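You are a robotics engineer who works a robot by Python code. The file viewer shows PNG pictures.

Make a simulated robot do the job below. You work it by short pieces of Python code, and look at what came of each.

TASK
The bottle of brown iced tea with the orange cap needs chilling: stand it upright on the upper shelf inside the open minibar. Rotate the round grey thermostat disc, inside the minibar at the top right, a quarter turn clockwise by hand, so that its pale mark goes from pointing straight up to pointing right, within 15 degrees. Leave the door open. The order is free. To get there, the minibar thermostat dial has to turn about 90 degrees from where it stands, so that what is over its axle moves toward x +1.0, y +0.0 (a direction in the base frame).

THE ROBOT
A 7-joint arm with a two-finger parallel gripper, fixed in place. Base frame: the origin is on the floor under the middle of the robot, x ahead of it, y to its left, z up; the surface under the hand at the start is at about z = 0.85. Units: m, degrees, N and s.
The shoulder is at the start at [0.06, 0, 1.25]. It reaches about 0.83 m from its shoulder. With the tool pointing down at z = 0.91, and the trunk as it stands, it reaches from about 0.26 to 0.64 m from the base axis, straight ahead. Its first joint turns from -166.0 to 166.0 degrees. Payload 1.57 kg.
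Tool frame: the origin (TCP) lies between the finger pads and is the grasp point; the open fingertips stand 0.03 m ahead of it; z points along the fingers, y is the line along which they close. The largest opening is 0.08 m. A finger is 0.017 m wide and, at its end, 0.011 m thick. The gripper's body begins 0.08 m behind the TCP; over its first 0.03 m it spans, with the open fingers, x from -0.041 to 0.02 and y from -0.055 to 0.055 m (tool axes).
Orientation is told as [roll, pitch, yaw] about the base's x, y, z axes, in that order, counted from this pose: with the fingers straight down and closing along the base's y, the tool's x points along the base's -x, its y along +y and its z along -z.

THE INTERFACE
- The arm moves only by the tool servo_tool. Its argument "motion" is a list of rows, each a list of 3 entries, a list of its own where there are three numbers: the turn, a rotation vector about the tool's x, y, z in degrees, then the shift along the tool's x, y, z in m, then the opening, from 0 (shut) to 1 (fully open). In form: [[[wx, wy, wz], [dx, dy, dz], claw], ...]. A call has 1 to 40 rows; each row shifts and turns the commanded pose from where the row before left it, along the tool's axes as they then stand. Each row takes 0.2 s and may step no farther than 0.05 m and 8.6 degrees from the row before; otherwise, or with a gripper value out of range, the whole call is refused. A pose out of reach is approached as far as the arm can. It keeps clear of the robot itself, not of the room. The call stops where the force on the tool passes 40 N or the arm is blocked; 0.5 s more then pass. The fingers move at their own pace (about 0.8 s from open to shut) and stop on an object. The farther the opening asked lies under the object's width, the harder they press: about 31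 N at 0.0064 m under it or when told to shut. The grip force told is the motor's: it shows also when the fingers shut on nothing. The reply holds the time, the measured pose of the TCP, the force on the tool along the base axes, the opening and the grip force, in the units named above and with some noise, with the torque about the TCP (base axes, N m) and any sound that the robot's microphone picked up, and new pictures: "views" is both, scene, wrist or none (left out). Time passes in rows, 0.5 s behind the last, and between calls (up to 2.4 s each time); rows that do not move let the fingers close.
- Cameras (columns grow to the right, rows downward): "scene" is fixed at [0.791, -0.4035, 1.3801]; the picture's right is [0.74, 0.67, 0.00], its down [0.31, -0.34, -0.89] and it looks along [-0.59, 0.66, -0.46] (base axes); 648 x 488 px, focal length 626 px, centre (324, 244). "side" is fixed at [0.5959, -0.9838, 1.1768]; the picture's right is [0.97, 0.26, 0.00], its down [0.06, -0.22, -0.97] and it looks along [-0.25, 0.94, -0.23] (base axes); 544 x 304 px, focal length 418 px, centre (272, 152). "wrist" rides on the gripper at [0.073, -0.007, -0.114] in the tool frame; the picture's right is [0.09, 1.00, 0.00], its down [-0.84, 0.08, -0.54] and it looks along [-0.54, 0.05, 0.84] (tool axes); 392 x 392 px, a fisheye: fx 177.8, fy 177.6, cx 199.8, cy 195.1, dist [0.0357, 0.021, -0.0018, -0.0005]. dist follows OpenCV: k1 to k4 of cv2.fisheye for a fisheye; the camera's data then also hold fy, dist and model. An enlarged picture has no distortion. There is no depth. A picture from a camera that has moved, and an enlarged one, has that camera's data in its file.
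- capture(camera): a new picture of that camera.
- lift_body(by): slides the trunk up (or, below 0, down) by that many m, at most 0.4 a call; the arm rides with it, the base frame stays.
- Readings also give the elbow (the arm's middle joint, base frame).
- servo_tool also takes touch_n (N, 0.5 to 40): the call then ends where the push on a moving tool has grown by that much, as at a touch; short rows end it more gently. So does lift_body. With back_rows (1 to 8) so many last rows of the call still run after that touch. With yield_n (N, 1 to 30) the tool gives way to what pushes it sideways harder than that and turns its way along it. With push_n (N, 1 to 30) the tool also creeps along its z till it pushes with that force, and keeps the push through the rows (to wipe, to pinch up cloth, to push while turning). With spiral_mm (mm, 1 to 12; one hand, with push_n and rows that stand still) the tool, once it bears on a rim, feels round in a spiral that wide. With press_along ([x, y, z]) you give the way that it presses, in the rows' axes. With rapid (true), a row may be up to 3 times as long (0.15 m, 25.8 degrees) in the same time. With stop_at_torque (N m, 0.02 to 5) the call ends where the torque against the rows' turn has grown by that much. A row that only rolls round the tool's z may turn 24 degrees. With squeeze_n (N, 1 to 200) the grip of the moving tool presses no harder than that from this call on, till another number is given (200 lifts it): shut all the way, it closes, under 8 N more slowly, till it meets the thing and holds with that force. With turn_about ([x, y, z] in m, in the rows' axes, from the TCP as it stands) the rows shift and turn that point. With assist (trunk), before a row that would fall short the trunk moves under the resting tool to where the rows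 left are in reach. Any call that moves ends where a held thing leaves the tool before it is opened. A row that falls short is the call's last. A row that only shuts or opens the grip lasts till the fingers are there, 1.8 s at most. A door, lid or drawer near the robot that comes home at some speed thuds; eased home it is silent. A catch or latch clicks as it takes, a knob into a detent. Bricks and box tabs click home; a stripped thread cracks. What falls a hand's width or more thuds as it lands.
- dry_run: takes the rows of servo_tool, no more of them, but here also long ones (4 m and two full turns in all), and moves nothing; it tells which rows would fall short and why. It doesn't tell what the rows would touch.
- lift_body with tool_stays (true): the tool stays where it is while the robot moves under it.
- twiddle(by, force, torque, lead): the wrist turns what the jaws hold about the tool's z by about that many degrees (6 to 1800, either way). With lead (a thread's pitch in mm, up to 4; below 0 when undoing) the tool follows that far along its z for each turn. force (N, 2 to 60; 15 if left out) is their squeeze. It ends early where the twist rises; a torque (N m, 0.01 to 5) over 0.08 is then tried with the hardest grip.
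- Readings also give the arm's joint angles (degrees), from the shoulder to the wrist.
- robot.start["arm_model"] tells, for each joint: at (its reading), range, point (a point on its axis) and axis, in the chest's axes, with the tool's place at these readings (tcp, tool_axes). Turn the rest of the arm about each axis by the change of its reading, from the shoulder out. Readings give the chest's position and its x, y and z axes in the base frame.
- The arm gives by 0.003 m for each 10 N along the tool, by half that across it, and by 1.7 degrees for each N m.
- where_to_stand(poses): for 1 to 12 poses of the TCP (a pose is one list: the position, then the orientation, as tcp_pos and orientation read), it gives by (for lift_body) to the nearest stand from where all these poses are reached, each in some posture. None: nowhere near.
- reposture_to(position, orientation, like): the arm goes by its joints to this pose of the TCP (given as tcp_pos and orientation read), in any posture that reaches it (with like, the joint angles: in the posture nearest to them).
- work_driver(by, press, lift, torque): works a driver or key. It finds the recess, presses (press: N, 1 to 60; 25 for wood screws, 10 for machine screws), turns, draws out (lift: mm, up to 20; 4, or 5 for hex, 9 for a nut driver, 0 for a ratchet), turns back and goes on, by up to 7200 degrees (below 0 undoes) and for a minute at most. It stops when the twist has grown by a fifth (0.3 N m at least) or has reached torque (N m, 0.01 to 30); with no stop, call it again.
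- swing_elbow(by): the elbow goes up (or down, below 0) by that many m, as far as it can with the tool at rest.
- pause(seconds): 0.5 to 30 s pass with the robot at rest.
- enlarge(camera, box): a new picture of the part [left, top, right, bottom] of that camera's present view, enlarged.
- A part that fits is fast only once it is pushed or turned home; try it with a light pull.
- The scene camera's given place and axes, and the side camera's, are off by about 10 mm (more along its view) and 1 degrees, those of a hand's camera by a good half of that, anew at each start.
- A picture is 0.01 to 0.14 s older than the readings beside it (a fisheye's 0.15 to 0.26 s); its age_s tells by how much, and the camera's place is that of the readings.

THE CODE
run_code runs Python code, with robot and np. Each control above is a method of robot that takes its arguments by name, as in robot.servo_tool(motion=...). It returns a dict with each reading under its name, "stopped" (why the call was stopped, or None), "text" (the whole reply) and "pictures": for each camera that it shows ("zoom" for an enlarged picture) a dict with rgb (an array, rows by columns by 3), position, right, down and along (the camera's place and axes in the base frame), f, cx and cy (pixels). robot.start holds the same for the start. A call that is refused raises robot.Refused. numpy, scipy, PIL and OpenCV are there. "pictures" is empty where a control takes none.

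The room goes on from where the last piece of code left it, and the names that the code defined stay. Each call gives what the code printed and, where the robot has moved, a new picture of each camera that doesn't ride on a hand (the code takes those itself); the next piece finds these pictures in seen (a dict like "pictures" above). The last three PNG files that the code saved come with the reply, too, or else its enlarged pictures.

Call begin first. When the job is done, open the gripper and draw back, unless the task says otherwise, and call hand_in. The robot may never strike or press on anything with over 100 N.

Request:
begin()

```text
The code runs in /workdir/runs/start0.
clock: 0.0
tcp_pos: [0.2925, 0.2162, 1.168]
orientation: [-0.1, 0.0, 0.0]
force: [-0.4, 0.2, -0.3]
ft_torque: [0.01, 0.0, -0.03]
grip_width: 0.08
grip_force: 0.2
joint angles: [-99.7, 88.9, 61.0, 121.1, -104.9, -115.2, -24.4]
elbow: [0.0358, 0.299, 1.2587]
trunk travel left (down, up): [-0.625, 0.365]
chest position: [-0.0002, 0.0001, 1.2499]
chest axes: [[1.0, 0.0, 0.0], [0.0, 1.0, 0.0], [0.0, 0.0, 1.0]]
at 0 s; pictures: scene, side
```

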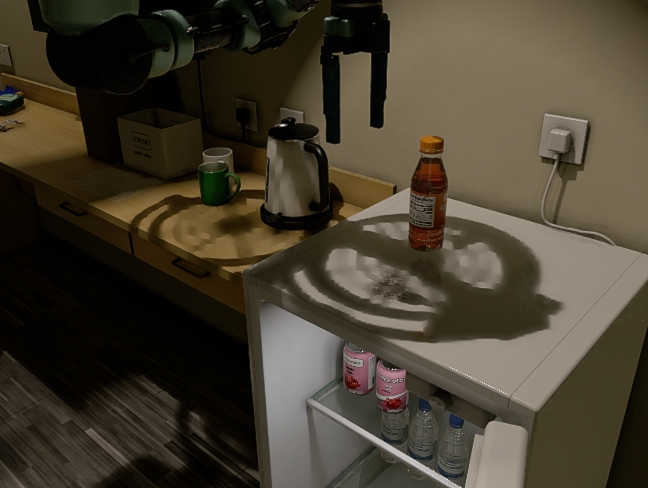

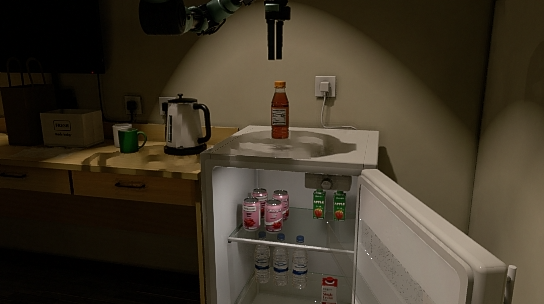

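```python
print({k:v for k,v in robot.start.items() if k not in ('pictures','text')})
for k,p in robot.start['pictures'].items():
    print(k,{a:b for a,b in p.items() if a!='rgb'})
z1=robot.enlarge(camera='side',box=[200,150,400,300])
z2=robot.enlarge(camera='side',box=[290,160,370,230])
z3=robot.enlarge(camera='scene',box=[290,310,530,488])
```

```text
{'stopped': None, 'clock': 0.0, 'tcp_pos': [0.2925, 0.2162, 1.168], 'orientation': [-0.1, 0.0, 0.0], 'force': [-0.4, 0.2, -0.3], 'ft_torque': [0.01, 0.0, -0.03], 'grip_width': 0.08, 'grip_force': 0.2, 'joint angles': [-99.7, 88.9, 61.0, 121.1, -104.9, -115.2, -24.4], 'elbow': [0.0358, 0.299, 1.2587], 'trunk travel left (down, up)': [-0.625, 0.365], 'chest position': [-0.0002, 0.0001, 1.2499], 'chest axes': [[1.0, 0.0, 0.0], [0.0, 1.0, 0.0], [0.0, 0.0, 1.0]], 'arm_model': {'at': [-99.65, 88.85, 61.03, 121.05, -104.87, -115.17, -24.43], 'range': [[-164.0, 164.0], [-66.0, 124.0], [-147.0, 147.0], [2.0, 147.0], [-164.0, 164.0], [-115.0, 115.0], [-172.0, 172.0]], 'point': [[0.06, 0.0, 0.09], [0.06, 0.0, 0.0], [0.0449, 0.0887, -0.0018], [0.0357, 0.3004, 0.0086], [0.1239, 0.2924, 0.0565], [0.292, 0.216, 0.1432], [0.292, 0.2161, 0.0732]], 'axis': [[0.0, 0.0, -1.0], [0.9858, 0.1677, 0.0], [-0.1676, 0.9856, -0.0201], [0.4804, 0.0639, -0.8747], [0.824, -0.3745, 0.4252], [-0.4136, -0.9104, -0.0003], [0.0, 0.0003, -1.0]], 'slides': [False, False, False, False, False, False, False], 'tcp': [0.292, 0.2161, -0.0818], 'tool_axes': [[-1.0, 0.0001, 0.0], [0.0001, 1.0, 0.0003], [0.0, 0.0003, -1.0]]}}
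scene {'position': array([ 0.791 , -0.4035,  1.3801]), 'right': array([0.7431, 0.6691, 0.    ]), 'down': array([ 0.307 , -0.3409, -0.8886]), 'along': array([-0.5946,  0.6603, -0.4587]), 'f': 625.8, 'cx': 324.0, 'cy': 244.0, 'age_s': 0.047}
wrist {'position': array([0.2202, 0.2108, 1.2839]), 'right': array([-9.330e-02,  9.957e-01,  2.000e-04]), 'down': array([0.8377, 0.0784, 0.5406]), 'along': array([ 0.5382,  0.0506, -0.8413]), 'f': 177.8, 'cx': 199.8, 'cy': 195.1, 'fy': 177.6, 'dist': array([ 0.0357,  0.021 , -0.0018, -0.0005]), 'model': 'fisheye', 'age_s': 0.22}
side {'position': array([ 0.5959, -0.9838,  1.1768]), 'right': array([0.9664, 0.257 , 0.    ]), 'down': array([ 0.059 , -0.222 , -0.9733]), 'along': array([-0.2501,  0.9406, -0.2297]), 'f': 417.6, 'cx': 272.0, 'cy': 152.0, 'age_s': 0.045}
at 0 s; pictures: 002_zoom.png, 003_zoom.png, 004_zoom.png
```

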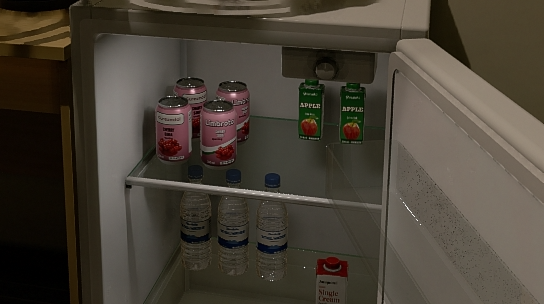

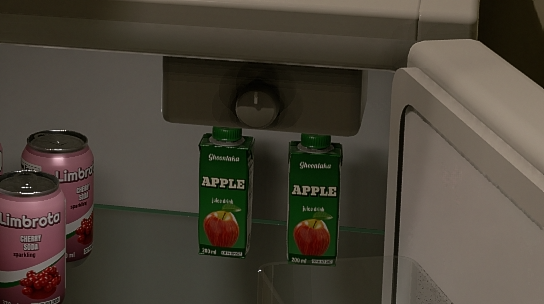

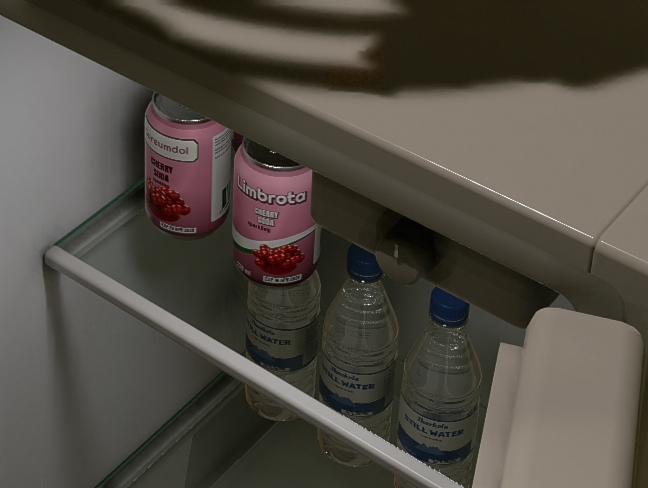

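```python
import numpy as np, cv2
from PIL import Image
from scipy.spatial.transform import Rotation as Rot
np.set_printoptions(precision=4,suppress=True)
def ray(p,u,v):
    if p.get('model')=='fisheye':
        K=np.array([[p['f'],0,p['cx']],[0,p['fy'],p['cy']],[0,0,1.]])
        xd=(u-p['cx'])/p['f']; yd=(v-p['cy'])/p['fy']; td=np.hypot(xd,yd); th=td; k=p['dist']
        for i in range(30):
            g=th*(1+k[0]*th**2+k[1]*th**4+k[2]*th**6+k[3]*th**8)-td
            dg=1+3*k[0]*th**2+5*k[1]*th**4+7*k[2]*th**6+9*k[3]*th**8
            th-=g/dg
        s=np.sin(th)/td if td>1e-9 else 1
        d=xd*s*np.array(p['right'])+yd*s*np.array(p['down'])+np.cos(th)*np.array(p['along'])
    else:
        d=(u-p['cx'])/p['f']*np.array(p['right'])+(v-p['cy'])/p.get('fy',p['f'])*np.array(p['down'])+np.array(p['along'])
    return np.array(p['position'],float),d/np.linalg.norm(d)
def proj(p,X):
    d=np.array(X,float)-p['position']; x,y,z=d@p['right'],d@p['down'],d@p['along']
    if p.get('model')=='fisheye':
        r=np.hypot(x,y); th=np.arctan2(r,z);k=p['dist']
        td=th*(1+k[0]*th**2+k[1]*th**4+k[2]*th**6+k[3]*th**8)
        return np.array([p['cx']+p['f']*td*x/r,p['cy']+p['fy']*td*y/r])
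    return np.array([p['cx']+p['f']*x/z,p['cy']+p.get('fy',p['f'])*y/z])
def tri(*rs):
    A=np.zeros((3,3));b=np.zeros(3)
    for o,d in rs:
        M=np.eye(3)-np.outer(d,d);A+=M;b+=M@o
    X=np.linalg.solve(A,b)
    return X,[round(float(np.linalg.norm(np.cross(X-o,d))),4) for o,d in rs]
def onplane(r,ax,val):
    o,d=r; return o+d*(val-o[ax])/d[ax]
def save(p,name,s=1,gamma=1.0):
    a=p['rgb'] if isinstance(p,dict) else p
    a=(255*(np.asarray(a)/255.)**gamma).astype(np.uint8)
    im=Image.fromarray(a)
    if s!=1: im=im.resize((int(im.width*s),int(im.height*s)),Image.LANCZOS)
    im.save(name)
S=robot.start['pictures']['scene'];D=robot.start['pictures']['side'];W=robot.start['pictures']['wrist']
Z1=z1['pictures']['zoom'];Z2=z2['pictures']['zoom'];Z3=z3['pictures']['zoom']
print('cap top',tri(ray(S,432,139),ray(D,280,82)))
print('dial',tri(ray(Z3,398,262),ray(Z2,257,107)))
print('shelf left front',tri(ray(Z3,48,257),ray(Z1,128,181)))
print('top front left',tri(ray(S,245,272),ray(D,201,153)))
print('top front right',tri(ray(S,535,411),ray(D,363,165)))
print('top back right',tri(ray(S,648,255),ray(D,379,131)))
save(W,'w.png',2,0.7)
save(robot.enlarge(camera='scene',box=[370,120,490,270])['pictures']['zoom'],'a.png',1,0.8)
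save(robot.enlarge(camera='side',box=[240,70,320,150])['pictures']['zoom'],'b.png',2,0.8)
```

```text
cap top (array([0.2506, 0.4528, 1.0705]), [0.0118, 0.0118])
dial (array([0.4566, 0.1926, 0.796 ]), [0.0087, 0.0087])
shelf left front (array([0.1088, 0.2944, 0.5308]), [0.0128, 0.0128])
top front left (array([0.0634, 0.1913, 0.8614]), [0.0153, 0.0153])
top front right (array([0.5697, 0.2104, 0.8534]), [0.0215, 0.0215])
top back right (array([0.5848, 0.6181, 0.894 ]), [0.0031, 0.0031])
at 0 s; pictures: w.png, a.png, b.png
```

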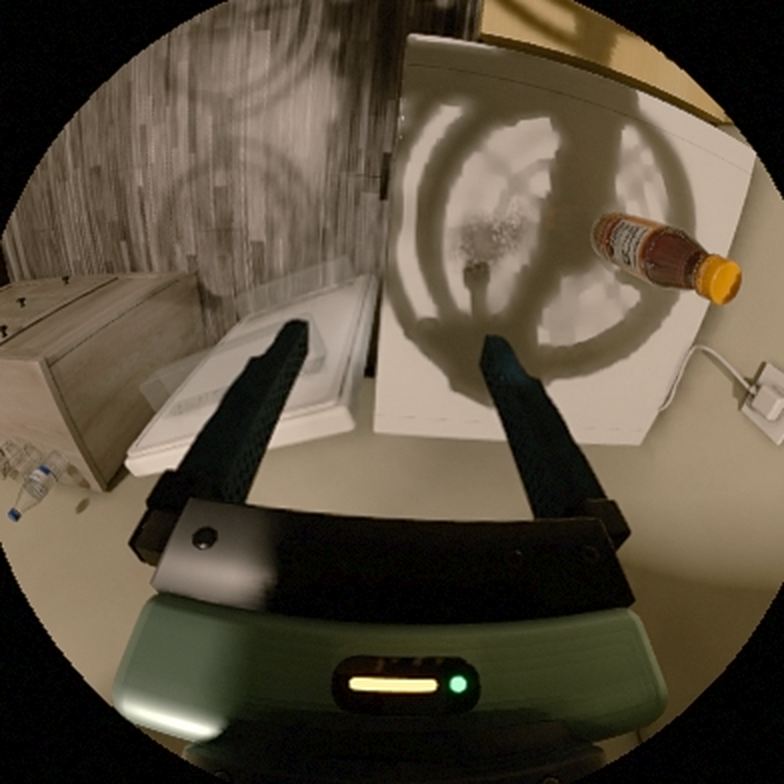

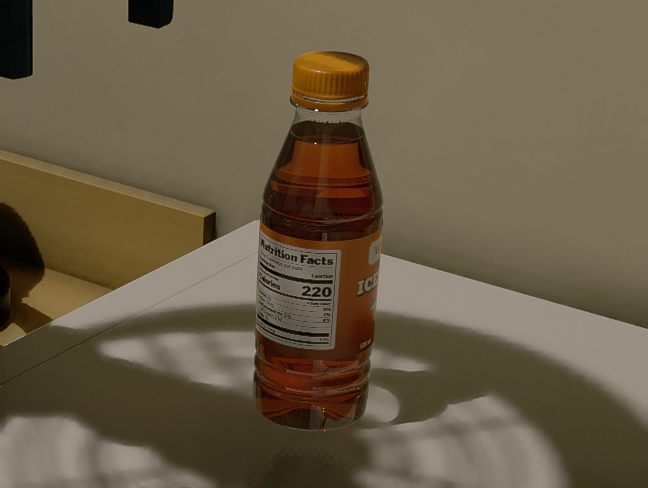

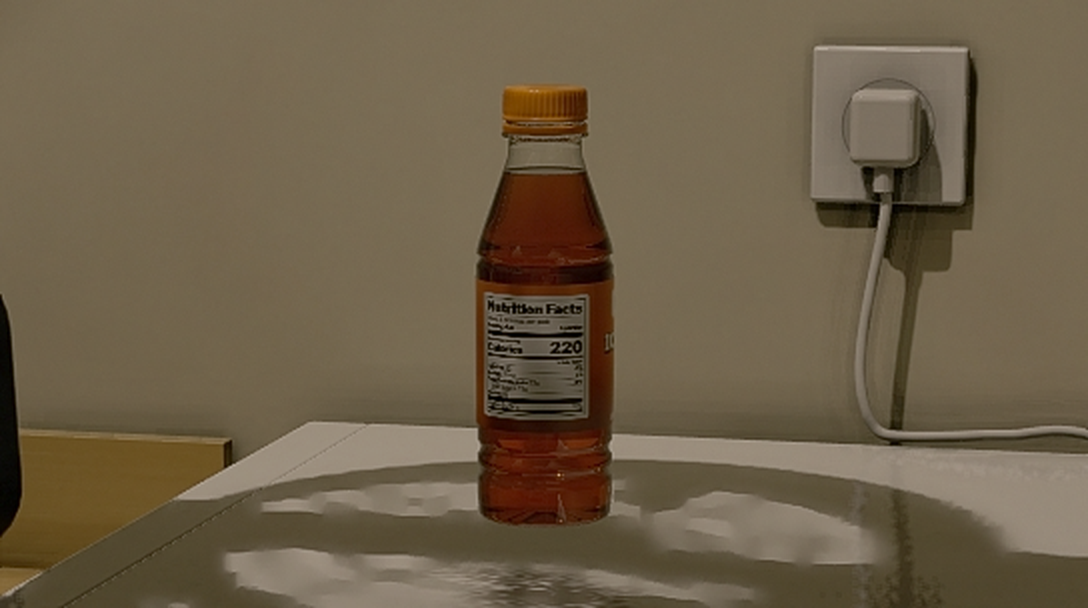

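```python
AM=robot.start['arm_model']
R0=np.array([[-1,0,0],[0,1,0],[0,0,-1.]]) # columns tool axes at zero orientation
def ori2R(o): return Rot.from_euler('xyz',o,degrees=True).as_matrix()@R0
def R2ori(R): return Rot.from_matrix(R@R0.T).as_euler('xyz',degrees=True)
PT=np.array(AM['point']);AX=np.array(AM['axis']);AX=AX/np.linalg.norm(AX,axis=1)[:,None];AT=np.array(AM['at']);RG=np.array(AM['range'])
def fk(q,cz):
    R=np.eye(3);t=np.zeros(3);pts=[]
    for i in range(7):
        pts.append(R@PT[i]+t)
        Ri=Rot.from_rotvec(AX[i]*np.radians(q[i]-AT[i])).as_matrix()
        t=t+R@(PT[i]-Ri@PT[i]);R=R@Ri
    c=np.array([0,0,cz])
    return R@np.array(AM['tcp'])+t+c, R@np.array(AM['tool_axes']).T, np.array(pts)+c
print(fk(np.zeros(7),1.25))
print(fk(robot.start['joint angles'],1.25))
cur=robot.start
def st(r,full=False):
    global cur
    cur=r
    print({k:r.get(k) for k in ['stopped','clock','tcp_pos','orientation','force','ft_torque','grip_width','grip_force','joint angles','elbow','chest position']})
    if full: print(r['text'])
a=robot.enlarge(camera='scene',box=[290,0,430,160])['pictures']['zoom']
b=robot.enlarge(camera='side',box=[120,0,320,100])['pictures']['zoom']
c=robot.enlarge(camera='scene',box=[0,0,340,160])['pictures']['zoom']
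save(a,'a.png',1,0.6);save(b,'b.png',2,0.5);save(c,'c.png',1.5,0.5)
for s in (1,-1):
    X=np.array([0.2925,0.2162+s*0.0455,1.138]);print(proj(a,X),proj(b,X)*2)
```

```text
(array([0.0599, 0.    , 0.425 ]), array([[-1.,  0., -0.],
       [ 0.,  1., -0.],
       [ 0., -0., -1.]]), array([[ 0.06  ,  0.    ,  1.34  ],
       [ 0.06  ,  0.    ,  1.25  ],
       [ 0.06  ,  0.    ,  1.16  ],
       [ 0.0902, -0.    ,  0.95  ],
       [ 0.06  ,  0.    ,  0.854 ],
       [ 0.0599,  0.    ,  0.65  ],
       [ 0.0599,  0.0001,  0.58  ]]))
(array([0.2916, 0.2162, 1.1684]), array([[-1.    ,  0.0007, -0.0004],
       [ 0.0007,  1.    ,  0.0015],
       [ 0.0004,  0.0015, -1.    ]]), array([[0.06  , 0.    , 1.34  ],
       [0.06  , 0.    , 1.25  ],
       [0.0448, 0.0887, 1.2483],
       [0.0354, 0.3004, 1.2589],
       [0.1236, 0.2923, 1.3068],
       [0.2917, 0.2158, 1.3934],
       [0.2917, 0.216 , 1.3234]]))
[382.475  372.9892] [875.4214 362.7193]
[247.5915 419.904 ] [833.5933 367.9914]
at 0 s; pictures: a.png, b.png, c.png
```

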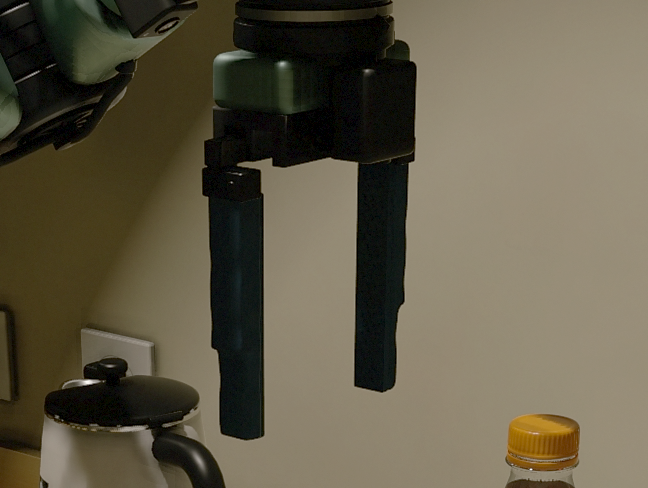

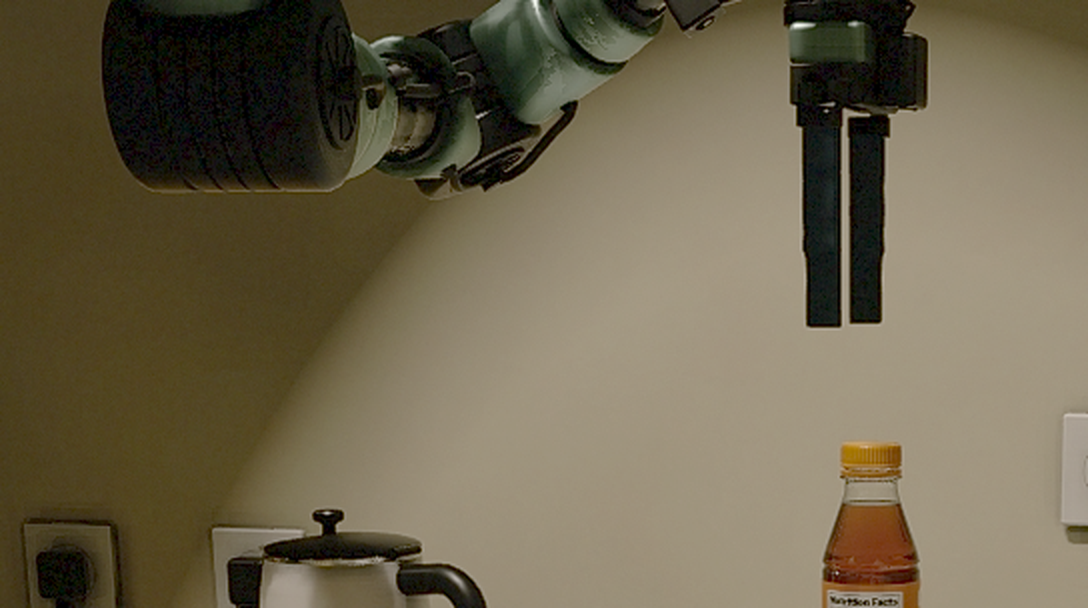

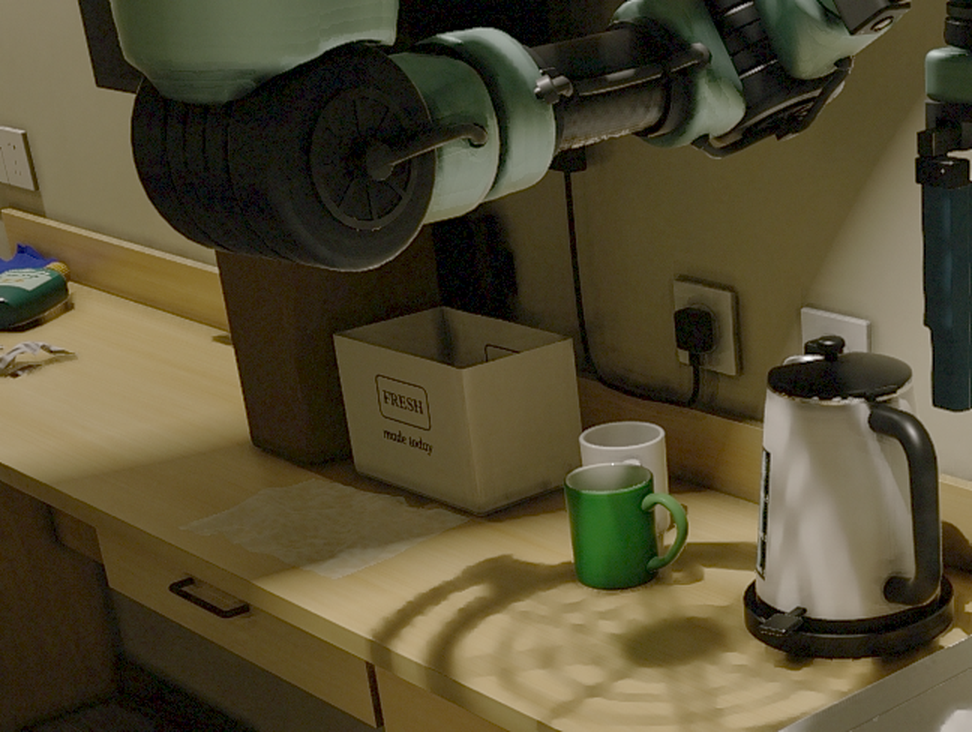

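```python
from scipy.optimize import least_squares
RF=np.array([[0,1,0],[0,0,1],[1,0,0.]])
print(R2ori(RF))
def ik(p,R,cz,q0,w=0.0005):
    q0=np.clip(q0,RG[:,0]+1,RG[:,1]-1)
    def f(q):
        a,B,_=fk(q,cz)
        return np.r_[(a-p)*10,Rot.from_matrix(B@R.T).as_rotvec()*2,(q-q0)*w*0.1]
    s=least_squares(f,q0,bounds=(RG[:,0],RG[:,1]),x_scale=50)
    return s.x,np.linalg.norm(s.fun[:6])
rng=np.random.default_rng(0)
def sols(p,R,cz,n=25):
    out=[]
    for i in range(n):
        q,e=ik(np.array(p),R,cz,rng.uniform(RG[:,0],RG[:,1]))
        if e<2e-3: out.append(q)
    out.sort(key=lambda q:fk(q,cz)[2][3][1])
    for q in out: print(np.round(q).astype(int),'elbow',fk(q,cz)[2][3].round(2),'margin',round(min((q-RG[:,0]).min(),(RG[:,1]-q).min())))
    return out
import time;t=time.time()
print('grasp');sols([0.25,0.43,0.95],RF,1.25)
print('out');sols([0.3,0.03,0.95],RF,1.25)
print(time.time()-t)
```

```text
solution.py:74: UserWarning: Gimbal lock detected. Setting third angle to zero since it is not possible to uniquely determine all angles.
[90. 90.  0.]
grasp
[-140  -37   59  106  -18    7 -131] elbow [ 0.21 -0.09  1.  ] margin 24
[  43   34 -121  106  138   -9   71] elbow [ 0.19 -0.09  0.99] margin 26
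[-147  -44   57  106   45   10  172] elbow [ 0.24 -0.09  1.02] margin 0
[  33   45 -123  106   49   10  168] elbow [ 0.24 -0.09  1.03] margin 4
[  12   68 -133  106  -87  -38  -35] elbow [ 0.33 -0.03  1.12] margin 14
[-30 -10 -15 106  82 -46  98] elbow [ 0.03 -0.01  0.95] margin 41
[ -15  -11  -27  106 -100   49  -83] elbow [0.02 0.   0.95] margin 41
[   1   77 -141  106  -78  -52  -32] elbow [0.35 0.01 1.16] margin 6
[  -2  -13  -37  106 -102   52  -83] elbow [0.01 0.02 0.95] margin 41
[  10  -16  -46  106 -104   56  -85] elbow [0.   0.03 0.96] margin 41
[-146   27  122  106 -113   69  -89] elbow [-0.03  0.09  0.98] margin 18
[-137   35  121  106 -118   77  -93] elbow [-0.04  0.13  0.99] margin 26
[ 46 -37 -59 106  60 -80  85] elbow [-0.04  0.14  1.  ] margin 29
[-102   72  136  106   23 -109   53] elbow [0.02 0.28 1.14] margin 6
out
[  95   67 -129  100  157  -70   58] elbow [ 0.06 -0.27  1.11] margin 7
[ -84  -66   52  100  -24   71 -121] elbow [ 0.06 -0.27  1.11] margin 0
[  99   62 -126  100  151  -73   64] elbow [ 0.04 -0.26  1.09] margin 13
[ 119   35 -113  100  122  -94   86] elbow [ 0.   -0.16  1.  ] margin 21
[ 120   33 -112  100  120  -96   87] elbow [ 0.01 -0.15  0.99] margin 19
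[ 121   33 -112  100  120  -97   87] elbow [ 0.01 -0.14  0.99] margin 18
[ 122   31 -112  100  118  -98   88] elbow [ 0.01 -0.14  0.99] margin 17
[ 133   20 -111  100  -71  109  -87] elbow [ 0.02 -0.09  0.96] margin 6
[-40 -14  67 100 -75 115 -85] elbow [ 0.03 -0.06  0.96] margin 0
8.097025156021118
at 0 s; pictures: none, as the robot has not moved
```

```python
st(robot.lift_body(by=0.15))
def Rp(pitch,yaw=0,roll=0):
    # facing +y, camera up; pitch down positive; yaw about base z; roll about tool z (cw +)
    return Rot.from_euler('z',yaw,degrees=True).as_matrix()@Rot.from_euler('x',-pitch,degrees=True).as_matrix()@RF@Rot.from_euler('z',roll,degrees=True).as_matrix()
p=np.array([0.32,0.10,1.15]);R=Rp(25)
print(R,R2ori(R))
o=sols(p,R,1.40,40)
```

```text
{'stopped': None, 'clock': 2.2, 'tcp_pos': [0.2922, 0.2164, 1.3176], 'orientation': [-0.1, 0.0, 0.0], 'force': [0.0, 1.4, 1.3], 'ft_torque': [0.01, 0.04, -0.01], 'grip_width': 0.08, 'grip_force': 0.1, 'joint angles': [-99.7, 88.5, 61.1, 121.1, -104.6, -115.2, -24.4], 'elbow': [0.0352, 0.3031, 1.4086], 'chest position': [-0.0004, 0.0001, 1.4008]}
[[ 0.      1.      0.    ]
 [ 0.4226  0.      0.9063]
 [ 0.9063  0.     -0.4226]] [  0.  65. -90.]
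[  85   85 -120  127  -39   39  -91] elbow [ 0.11 -0.29  1.36] margin 20
[  82   89 -122  127  149  -36   82] elbow [ 0.13 -0.29  1.38] margin 15
[  88   78 -117  127  -49   44  -83] elbow [ 0.1  -0.29  1.33] margin 20
[  78   94 -125  127  -20   33 -108] elbow [ 0.14 -0.29  1.4 ] margin 20
[  75   99 -128  127   -8   32 -118] elbow [ 0.16 -0.28  1.43] margin 19
[  91   72 -114  127  -56   49  -77] elbow [ 0.08 -0.28  1.29] margin 20
[  73  101 -131  127   -1   31 -124] elbow [ 0.17 -0.28  1.44] margin 16
[  72  103 -131  127    2   31 -127] elbow [ 0.17 -0.28  1.45] margin 16
[-86 -66  68 127 118 -55 107] elbow [ 0.07 -0.27  1.27] margin 0
[-86 -66  68 127 -62  55 -73] elbow [ 0.07 -0.27  1.27] margin 0
[  94   66 -112  127  -62   55  -73] elbow [ 0.07 -0.27  1.27] margin 20
[-85 -62  69 127 115 -58 109] elbow [ 0.06 -0.26  1.25] margin 4
[  96   62 -110  127  114  -59  110] elbow [ 0.06 -0.26  1.25] margin 20
[  56  116 -147  127 -141  -39   20] elbow [ 0.23 -0.22  1.51] margin 0
[ 102   47 -106  127  -76   74  -65] elbow [ 0.05 -0.22  1.19] margin 20
[ 106   36 -104  127  -82   85  -62] elbow [ 0.04 -0.17  1.15] margin 20
[-69 -25  77 127 -87  96 -61] elbow [ 0.04 -0.12  1.12] margin 19
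[ -47   -7   65  127   83 -115  118] elbow [ 0.06 -0.04  1.1 ] margin 0
[ -47   -7   65  127   83 -115  118] elbow [ 0.06 -0.04  1.1 ] margin 0
[ -47   -7   65  127   83 -115  118] elbow [ 0.06 -0.04  1.1 ] margin 0
[ -47   -7   65  127   83 -115  118] elbow [ 0.06 -0.04  1.1 ] margin 0
[ -47   -7   65  127   83 -115  118] elbow [ 0.06 -0.04  1.1 ] margin 0
[ -47   -7   65  127   83 -115  118] elbow [ 0.06 -0.04  1.1 ] margin 0
[ -47   -7   65  127   83 -115  118] elbow [ 0.06 -0.04  1.1 ] margin 0
[-46  -7  65 127 -97 115 -62] elbow [ 0.06 -0.04  1.1 ] margin 0
[-46  -7  65 127 -97 115 -62] elbow [ 0.06 -0.04  1.1 ] margin 0
[ -29  102  131  127  -83 -115   -9] elbow [0.33 0.12 1.44] margin 0
at 2 s; pictures: scene, side
```

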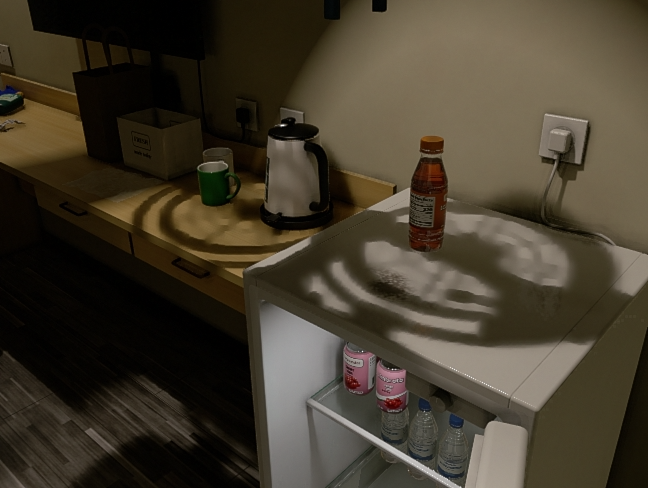

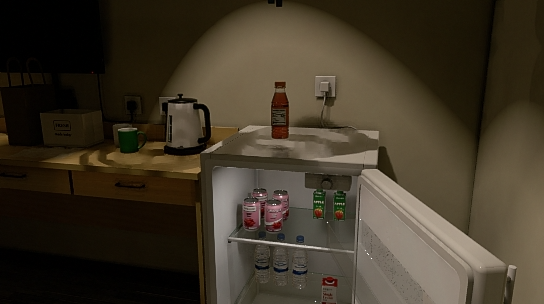

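```python
p=np.array([0.34,0.12,1.25])
q,e=ik(p,R,1.40,np.array([85,85,-114,127,-50,45,-80.]));print(q,e)
q0=np.array(cur['joint angles'])
for s in np.linspace(0,1,11):
    a,B,P=fk(q0+(q-q0)*s,1.4);print(a.round(2),P[3].round(2),P[5].round(2))
try:
    st(robot.reposture_to(position=p.tolist(),orientation=R2ori(R).tolist(),like=q.tolist()),True)
except robot.Refused as ex: print('REF',ex)
W1=robot.capture(camera='wrist')['pictures']['wrist'];save(W1,'w.png',2,0.8)
```

```text
[  82.9626   87.3756 -100.4658  132.4168  -40.0262   42.6296  -70.2008] 1.7288322483082664e-06
[0.29 0.22 1.32] [0.04 0.3  1.41] [0.29 0.22 1.54]
[0.41 0.11 1.42] [0.13 0.29 1.41] [0.3  0.14 1.61]
[ 0.44 -0.03  1.56] [0.21 0.26 1.42] [0.26 0.09 1.66]
[ 0.35 -0.11  1.72] [0.28 0.21 1.42] [0.22 0.07 1.68]
[ 0.23 -0.08  1.83] [0.33 0.14 1.42] [0.19 0.09 1.69]
[0.14 0.05 1.87] [0.36 0.05 1.42] [0.2  0.12 1.67]
[0.15 0.21 1.82] [ 0.36 -0.03  1.41] [0.23 0.14 1.63]
[0.24 0.31 1.7 ] [ 0.34 -0.12  1.41] [0.29 0.13 1.57]
[0.34 0.3  1.53] [ 0.29 -0.2   1.4 ] [0.34 0.08 1.5 ]
[0.38 0.22 1.37] [ 0.22 -0.26  1.39] [0.36 0.   1.42]
[0.34 0.12 1.25] [ 0.13 -0.29  1.38] [ 0.34 -0.08  1.35]
REF it found no way there; nothing moved
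at 2 s; pictures: scene, side, w.png
```

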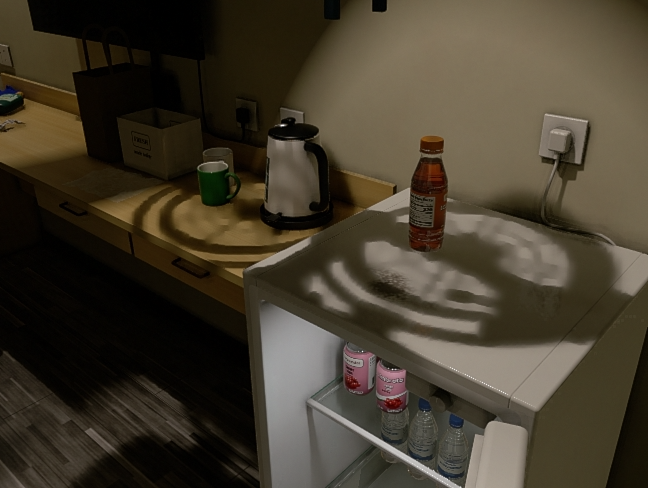

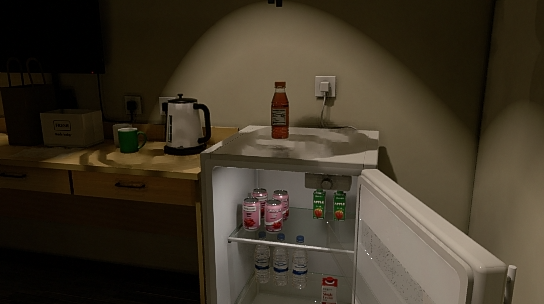

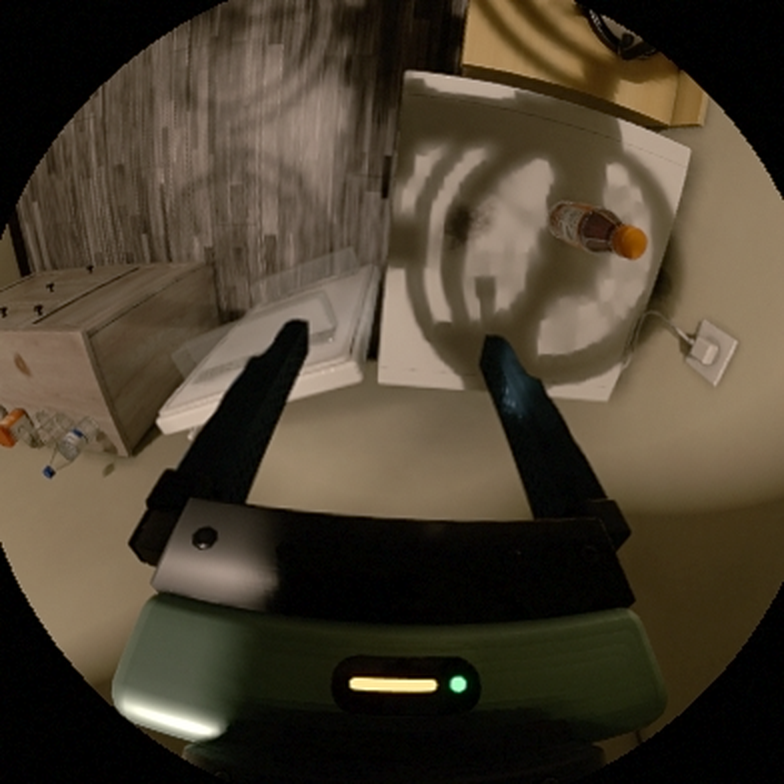

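```python
p=np.array([0.32,0.10,1.15])
q,e=ik(p,R,1.40,np.array([-84,-55,70,127,-68,62,-68.]));print(q,e)
for tgt in [q, ik(p,R,1.40,np.array([-84,-55,70,127,112,-62,112.]))[0]]:
  print(tgt)
  for s in np.linspace(0,1,11):
    a,B,P=fk(q0+(tgt-q0)*s,1.4);print(a.round(2),P[3].round(2),P[5].round(2),B[:,2].round(2))
```

```text
[-82.5528 -57.4933  71.0107 127.4172 -68.7783  63.1767 -68.2816] 1.6904125151822545e-07
[-82.5528 -57.4933  71.0107 127.4172 -68.7783  63.1767 -68.2816]
[0.29 0.22 1.32] [0.04 0.3  1.41] [0.29 0.22 1.54] [ 0. -0. -1.]
[0.37 0.16 1.29] [0.05 0.29 1.33] [0.3  0.24 1.49] [ 0.32 -0.31 -0.89]
[0.43 0.12 1.3 ] [0.06 0.27 1.26] [0.3  0.24 1.43] [ 0.58 -0.54 -0.61]
[0.48 0.09 1.33] [0.07 0.22 1.2 ] [0.31 0.23 1.38] [ 0.76 -0.61 -0.22]
[0.51 0.09 1.36] [0.08 0.16 1.15] [0.32 0.2  1.33] [ 0.86 -0.48  0.16]
[0.52 0.12 1.38] [0.09 0.09 1.11] [0.33 0.16 1.28] [ 0.87 -0.2   0.44]
[0.51 0.15 1.37] [0.09 0.02 1.1 ] [0.33 0.11 1.25] [0.81 0.17 0.56]
[0.49 0.18 1.33] [ 0.09 -0.06  1.11] [0.33 0.06 1.23] [0.69 0.55 0.47]
[0.45 0.19 1.27] [ 0.08 -0.13  1.13] [0.33 0.   1.22] [0.51 0.83 0.23]
[0.39 0.16 1.2 ] [ 0.07 -0.2   1.17] [ 0.33 -0.05  1.23] [ 0.27  0.96 -0.1 ]
[0.32 0.1  1.15] [ 0.06 -0.25  1.23] [ 0.32 -0.1   1.25] [-0.    0.91 -0.42]
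[-82.5701 -57.4869  71.0303 127.3767 111.2396 -63.1936 111.6962]
[0.29 0.22 1.32] [0.04 0.3  1.41] [0.29 0.22 1.54] [ 0. -0. -1.]
[0.35 0.24 1.27] [0.05 0.29 1.33] [0.3  0.24 1.49] [ 0.23  0.04 -0.97]
[0.39 0.27 1.23] [0.06 0.27 1.26] [0.3  0.24 1.43] [ 0.4   0.12 -0.91]
[0.42 0.28 1.19] [0.07 0.22 1.2 ] [0.31 0.23 1.38] [ 0.5   0.23 -0.83]
[0.44 0.28 1.15] [0.08 0.16 1.15] [0.32 0.2  1.33] [ 0.53  0.37 -0.76]
[0.44 0.28 1.12] [0.09 0.09 1.11] [0.33 0.16 1.28] [ 0.49  0.5  -0.71]
[0.42 0.26 1.1 ] [0.09 0.02 1.1 ] [0.33 0.11 1.25] [ 0.4   0.63 -0.67]
[0.39 0.22 1.09] [ 0.09 -0.06  1.11] [0.33 0.06 1.23] [ 0.27  0.73 -0.63]
[0.37 0.18 1.09] [ 0.08 -0.13  1.13] [0.33 0.   1.22] [ 0.15  0.8  -0.58]
[0.34 0.14 1.11] [ 0.07 -0.2   1.17] [ 0.33 -0.05  1.23] [ 0.05  0.86 -0.51]
[0.32 0.1  1.15] [ 0.06 -0.25  1.23] [ 0.32 -0.1   1.25] [-0.    0.91 -0.42]
at 2 s; pictures: none, as the robot has not moved
```

```python
def goq(q):
    a,B,_=fk(q,cur['chest position'][2])
    r=robot.reposture_to(position=a.tolist(),orientation=R2ori(B).tolist(),like=list(map(float,q)))
    st(r);return r
for s in (0.33,0.66,1.0):
    r=goq(q0+(q-q0)*s)
    if r['stopped']: break
W2=robot.capture(camera='wrist')['pictures']['wrist'];save(W2,'w.png',2,0.8)
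```

```text
{'stopped': None, 'clock': 6.0, 'tcp_pos': [0.4938, 0.0891, 1.3381], 'orientation': [-83.6, -20.0, 51.5], 'force': [-0.3, 0.2, -0.4], 'ft_torque': [0.02, 0.02, 0.0], 'grip_width': 0.08, 'grip_force': 0.0, 'joint angles': [-96.0, 114.0, 112.5, 123.2, -64.4, 29.5, -100.0], 'elbow': [0.0598, 0.282, 1.5141], 'chest position': [0.0001, 0.0002, 1.3983]}
Traceback (most recent call last):
  File "code8", line 7, in <module>
    r=goq(q0+(q-q0)*s)
  File "code8", line 4, in goq
    r=robot.reposture_to(position=a.tolist(),orientation=R2ori(B).tolist(),like=list(map(float,q)))
Refused: it found no way there; nothing moved
at 6 s; pictures: scene, side
```

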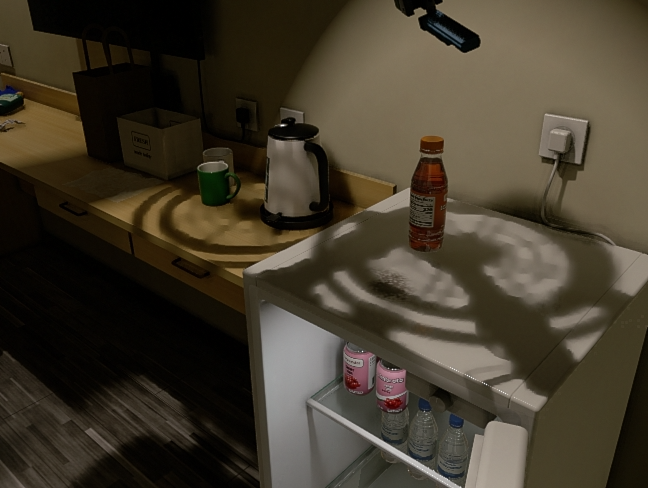

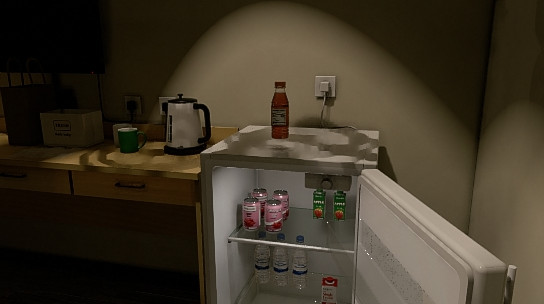

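```python
st(robot.swing_elbow(by=-0.4),True)
```

```text
{'stopped': None, 'clock': 7.9, 'tcp_pos': [0.494, 0.0887, 1.3381], 'orientation': [-83.5, -19.9, 51.6], 'force': [-0.3, 0.1, 0.4], 'ft_torque': [-0.02, 0.03, -0.02], 'grip_width': 0.08, 'grip_force': 0.1, 'joint angles': [-102.7, 93.6, 94.3, 123.7, 2.2, 15.3, -161.1], 'elbow': [0.0242, 0.2956, 1.3906], 'chest position': [-0.0004, 0.0002, 1.3742]}
clock: 7.9
tcp_pos: [0.494, 0.0887, 1.3381]
orientation: [-83.5, -19.9, 51.6]
force: [-0.3, 0.1, 0.4]
ft_torque: [-0.02, 0.03, -0.02]
grip_width: 0.08
grip_force: 0.1
joint angles: [-102.7, 93.6, 94.3, 123.7, 2.2, 15.3, -161.1]
elbow: [0.0242, 0.2956, 1.3906]
out of reach, approached as far as the arm can: row 1
trunk travel left (down, up): [-0.775, 0.215]
chest position: [-0.0004, 0.0002, 1.3742]
chest axes: [[1.0, 0.0, 0.0], [0.0, 1.0, 0.0001], [0.0, -0.0001, 1.0]]
at 8 s; pictures: scene, side
```

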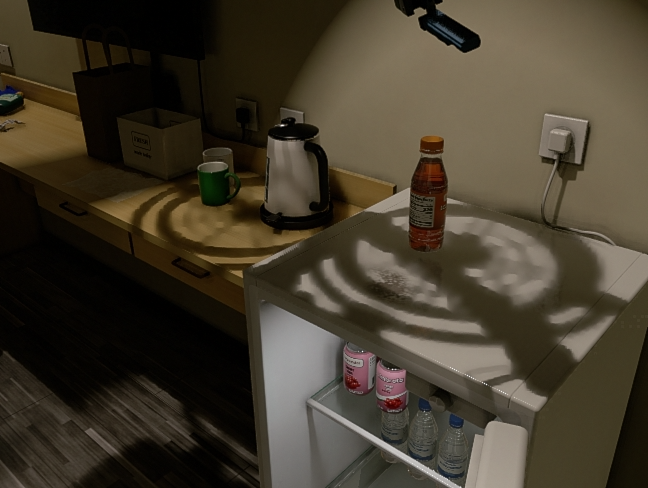

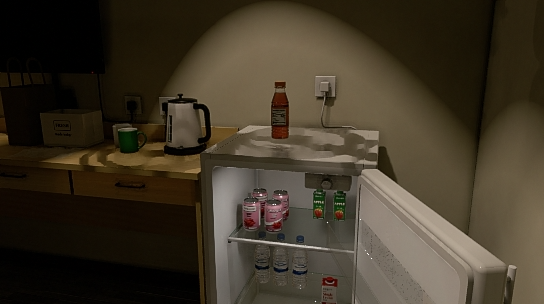

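```python
q0=np.array(cur['joint angles']);cz=cur['chest position'][2]
qt=np.array([-82.5,-50,71,120,-68,63,-68.])
for s in np.linspace(0,1,11):
    qq=q0+(qt-q0)*s
    a,B,P=fk(qq,cz);print(qq.round(),a.round(2),P[3].round(2),P[5].round(2),B[:,2].round(2))
```

```text
[-103.   94.   94.  124.    2.   15. -161.] [0.49 0.09 1.34] [0.02 0.3  1.39] [0.31 0.22 1.36] [ 0.8  -0.59 -0.11]
[-101.   79.   92.  123.   -5.   20. -152.] [0.49 0.06 1.37] [0.04 0.3  1.32] [0.32 0.21 1.33] [ 0.73 -0.66  0.16]
[ -99.   65.   90.  123.  -12.   25. -142.] [0.48 0.05 1.41] [0.05 0.27 1.25] [0.33 0.19 1.31] [ 0.64 -0.63  0.44]
[ -97.   51.   87.  123.  -19.   30. -133.] [0.46 0.06 1.44] [0.06 0.23 1.18] [0.34 0.17 1.28] [ 0.53 -0.49  0.69]
[ -95.   36.   85.  122.  -26.   34. -124.] [0.44 0.09 1.45] [0.08 0.18 1.13] [0.35 0.14 1.26] [ 0.43 -0.25  0.87]
[ -93.   22.   83.  122.  -33.   39. -115.] [0.43 0.12 1.45] [0.08 0.12 1.1 ] [0.35 0.11 1.23] [0.33 0.06 0.94]
[ -91.    7.   80.  121.  -40.   44. -105.] [0.41 0.16 1.41] [0.09 0.04 1.08] [0.36 0.08 1.21] [0.25 0.39 0.89]
[-89.  -7.  78. 121. -47.  49. -96.] [0.4  0.19 1.35] [ 0.09 -0.03  1.08] [0.36 0.03 1.2 ] [0.2  0.68 0.7 ]
[-87. -21.  76. 121. -54.  53. -87.] [0.39 0.19 1.28] [ 0.08 -0.1   1.09] [ 0.35 -0.01  1.19] [0.16 0.9  0.41]
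[-85. -36.  73. 120. -61.  58. -77.] [0.37 0.16 1.19] [ 0.07 -0.17  1.13] [ 0.35 -0.06  1.18] [0.12 0.99 0.05]
[-82. -50.  71. 120. -68.  63. -68.] [0.35 0.1  1.11] [ 0.06 -0.23  1.17] [ 0.34 -0.11  1.18] [ 0.07  0.94 -0.32]
at 8 s; pictures: none, as the robot has not moved
```

```python
for s in (0.2,0.4,0.6,0.8,1.0):
    qq=q0+(qt-q0)*s
    try: r=goq(qq)
    except robot.Refused as ex: print(s,ex);break
    if r['stopped'] or np.abs(np.array(r['joint angles'])-qq).max()>25: print('differs',qq);break
W2=robot.capture(camera='wrist')['pictures']['wrist'];save(W2,'w.png',2,0.8)
```

```text
{'stopped': None, 'clock': 10.2, 'tcp_pos': [0.4776, 0.0491, 1.4053], 'orientation': [-116.6, -11.0, 50.9], 'force': [0.3, -0.2, -0.1], 'ft_torque': [0.01, 0.01, 0.01], 'grip_width': 0.08, 'grip_force': 0.1, 'joint angles': [-92.4, 101.1, 110.0, 122.9, -70.4, 51.0, -96.4], 'elbow': [0.0752, 0.2969, 1.4218], 'chest position': [-0.0005, -0.0008, 1.3763]}
differs [ -98.66   64.88   89.64  122.96  -11.84   24.84 -142.48]
at 10 s; pictures: scene, side, w.png
```

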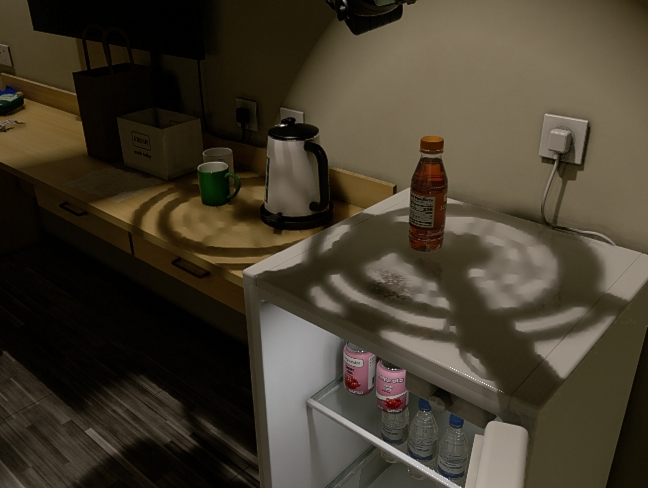

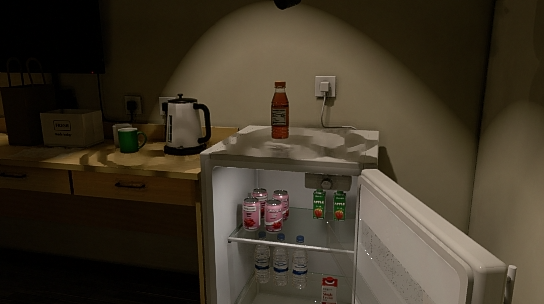

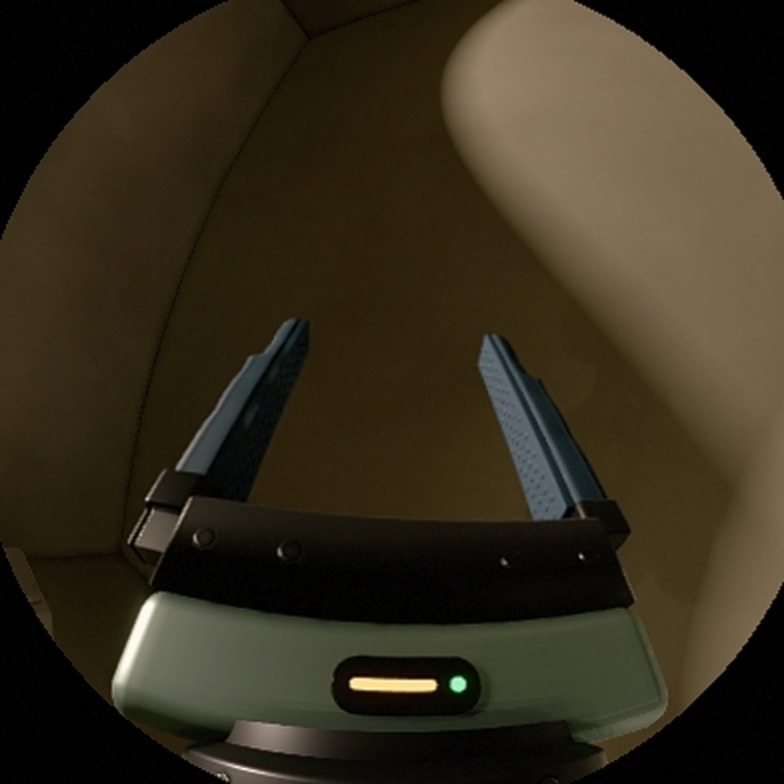

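```python
def curpose():
    return np.array(cur['tcp_pos']),ori2R(cur['orientation'])
def rows_between(p0,Ra,p1,Rb,claw,step=0.03,ang=6.0,n=None):
    rv=Rot.from_matrix(Ra.T@Rb).as_rotvec()
    if n is None: n=max(1,int(np.ceil(max(np.linalg.norm(p1-p0)/step,np.degrees(np.linalg.norm(rv))/ang))))
    rows=[];Rc=Ra.copy()
    for i in range(n):
        rows.append([np.degrees(rv/n).tolist(),(Rc.T@(p1-p0)/n).tolist(),claw])
        Rc=Rc@Rot.from_rotvec(rv/n).as_matrix()
    return rows
p0,Ra=curpose()
r=robot.dry_run(motion=rows_between(p0,Ra,np.array([0.35,0.1,1.15]),Rp(20),1.0))
print(r)
print(robot.where_to_stand(poses=[[0.25,0.43,0.95,*R2ori(Rp(5))],[0.3,0.03,0.95,*R2ori(Rp(5))]])['text'])
print(robot.where_to_stand(poses=[[0.33,0.30,0.68,*R2ori(Rp(5))],[0.33,0.03,0.68,*R2ori(Rp(5))]])['text'])
```

```text
{'stopped': None, 'text': 'every row is in reach', 'every row is in reach': '', 'pictures': {}}
by: -0.1
by: -0.4
at 10 s; pictures: scene, side
```

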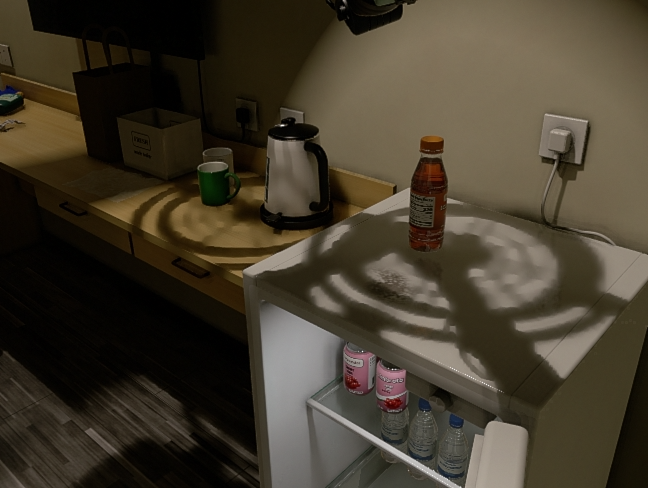

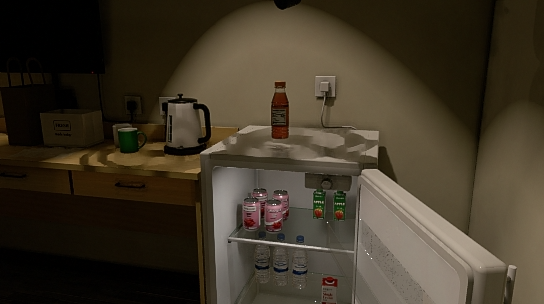

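```python
cmd=None
claw=1.0
def move(p1,Rb=None,cl=None,step=0.03,ang=6.0,n=None,full=False,hold=0,**kw):
    global claw
    if cl is not None: claw=cl
    p0,Ra=curpose()
    if Rb is None: Rb=Ra
    rows=rows_between(p0,Ra,np.array(p1,float),Rb,claw,step,ang,n)+[[[0,0,0],[0,0,0],claw]]*hold
    r=robot.servo_tool(motion=rows,**kw);st(r,full)
    extra=[l for l in r['text'].split('\n') if l.split(':')[0] not in ('clock','tcp_pos','orientation','force','ft_torque','grip_width','grip_force','joint angles','elbow','trunk travel left (down, up)','chest position','chest axes')]
    if extra: print('  >>',extra)
    return r
r=move([0.38,0.12,1.25],Rp(10))
```

```text
{'stopped': None, 'clock': 15.5, 'tcp_pos': [0.3806, 0.1204, 1.2493], 'orientation': [-1.0, 80.1, -91.1], 'force': [0.1, -0.6, -0.2], 'ft_torque': [0.02, 0.0, 0.0], 'grip_width': 0.08, 'grip_force': 0.0, 'joint angles': [-103.5, -31.5, 108.8, 120.9, -69.9, 83.2, -51.8], 'elbow': [0.1265, -0.1513, 1.1348], 'chest position': [0.0001, -0.0007, 1.3855]}
  >> ["joints allow a turn about the tool's z of: [240.0, -120.0]"]
at 15 s; pictures: scene, side
```

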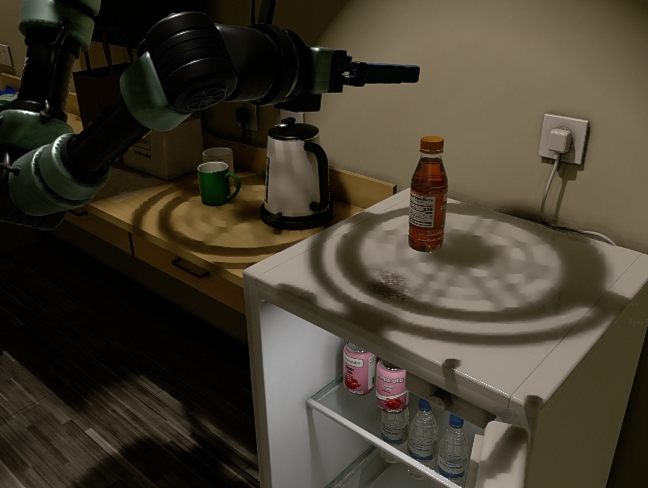

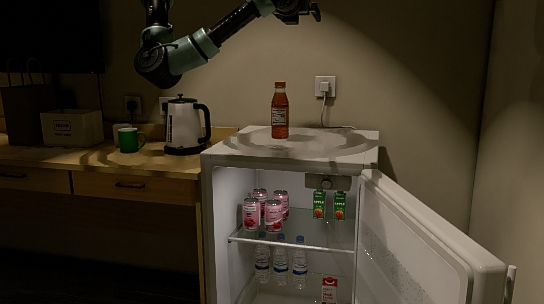

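```python
V={}
def snap(name,s=2.5,g=0.75):
    r=robot.pause(seconds=0.5)
    global cur
    cur=r
    w=robot.capture(camera='wrist')['pictures']['wrist']
    w['tcp']=np.array(r['tcp_pos']);w['R']=ori2R(r['orientation']);w['q']=r['joint angles']
    V[name]=w;save(w,name+'.png',s,g);return w
r=move([0.28,0.18,1.10],Rp(10))
snap('v1')
st(robot.lift_body(by=-0.12))
r=move([0.26,0.22,0.98],Rp(5))
snap('v2')
```

```text
{'stopped': None, 'clock': 17.2, 'tcp_pos': [0.2812, 0.1801, 1.1004], 'orientation': [-0.4, 80.0, -90.4], 'force': [0.0, -0.2, 0.3], 'ft_torque': [0.01, 0.01, 0.0], 'grip_width': 0.08, 'grip_force': 0.1, 'joint angles': [-53.7, -33.2, 42.6, 123.5, -80.9, 72.8, -79.1], 'elbow': [-0.0096, -0.1279, 1.1281], 'chest position': [0.0004, -0.0004, 1.3922]}
  >> ["joints allow a turn about the tool's z of: [280.0, -90.0]"]
{'stopped': None, 'clock': 19.8, 'tcp_pos': [0.2792, 0.179, 0.9797], 'orientation': [-0.4, 79.9, -90.4], 'force': [-0.2, -0.7, 0.1], 'ft_torque': [0.04, -0.03, 0.02], 'grip_width': 0.08, 'grip_force': 0.1, 'joint angles': [-53.8, -33.0, 42.9, 123.5, -81.0, 73.1, -78.8], 'elbow': [-0.0084, -0.1299, 1.0122], 'chest position': [-0.0002, -0.0007, 1.2735]}
{'stopped': None, 'clock': 20.6, 'tcp_pos': [0.2595, 0.2209, 0.9811], 'orientation': [4.4, 85.1, -85.5], 'force': [-0.1, 0.6, 0.3], 'ft_torque': [0.01, 0.01, 0.02], 'grip_width': 0.08, 'grip_force': 0.0, 'joint angles': [-51.9, -33.5, 32.4, 123.4, -80.1, 65.4, -83.6], 'elbow': [-0.0155, -0.1239, 1.0087], 'chest position': [-0.0001, -0.0007, 1.2735]}
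  >> ["joints allow a turn about the tool's z of: [300.0, -90.0]"]
at 21 s; pictures: scene, side, v1.png, v2.png
```

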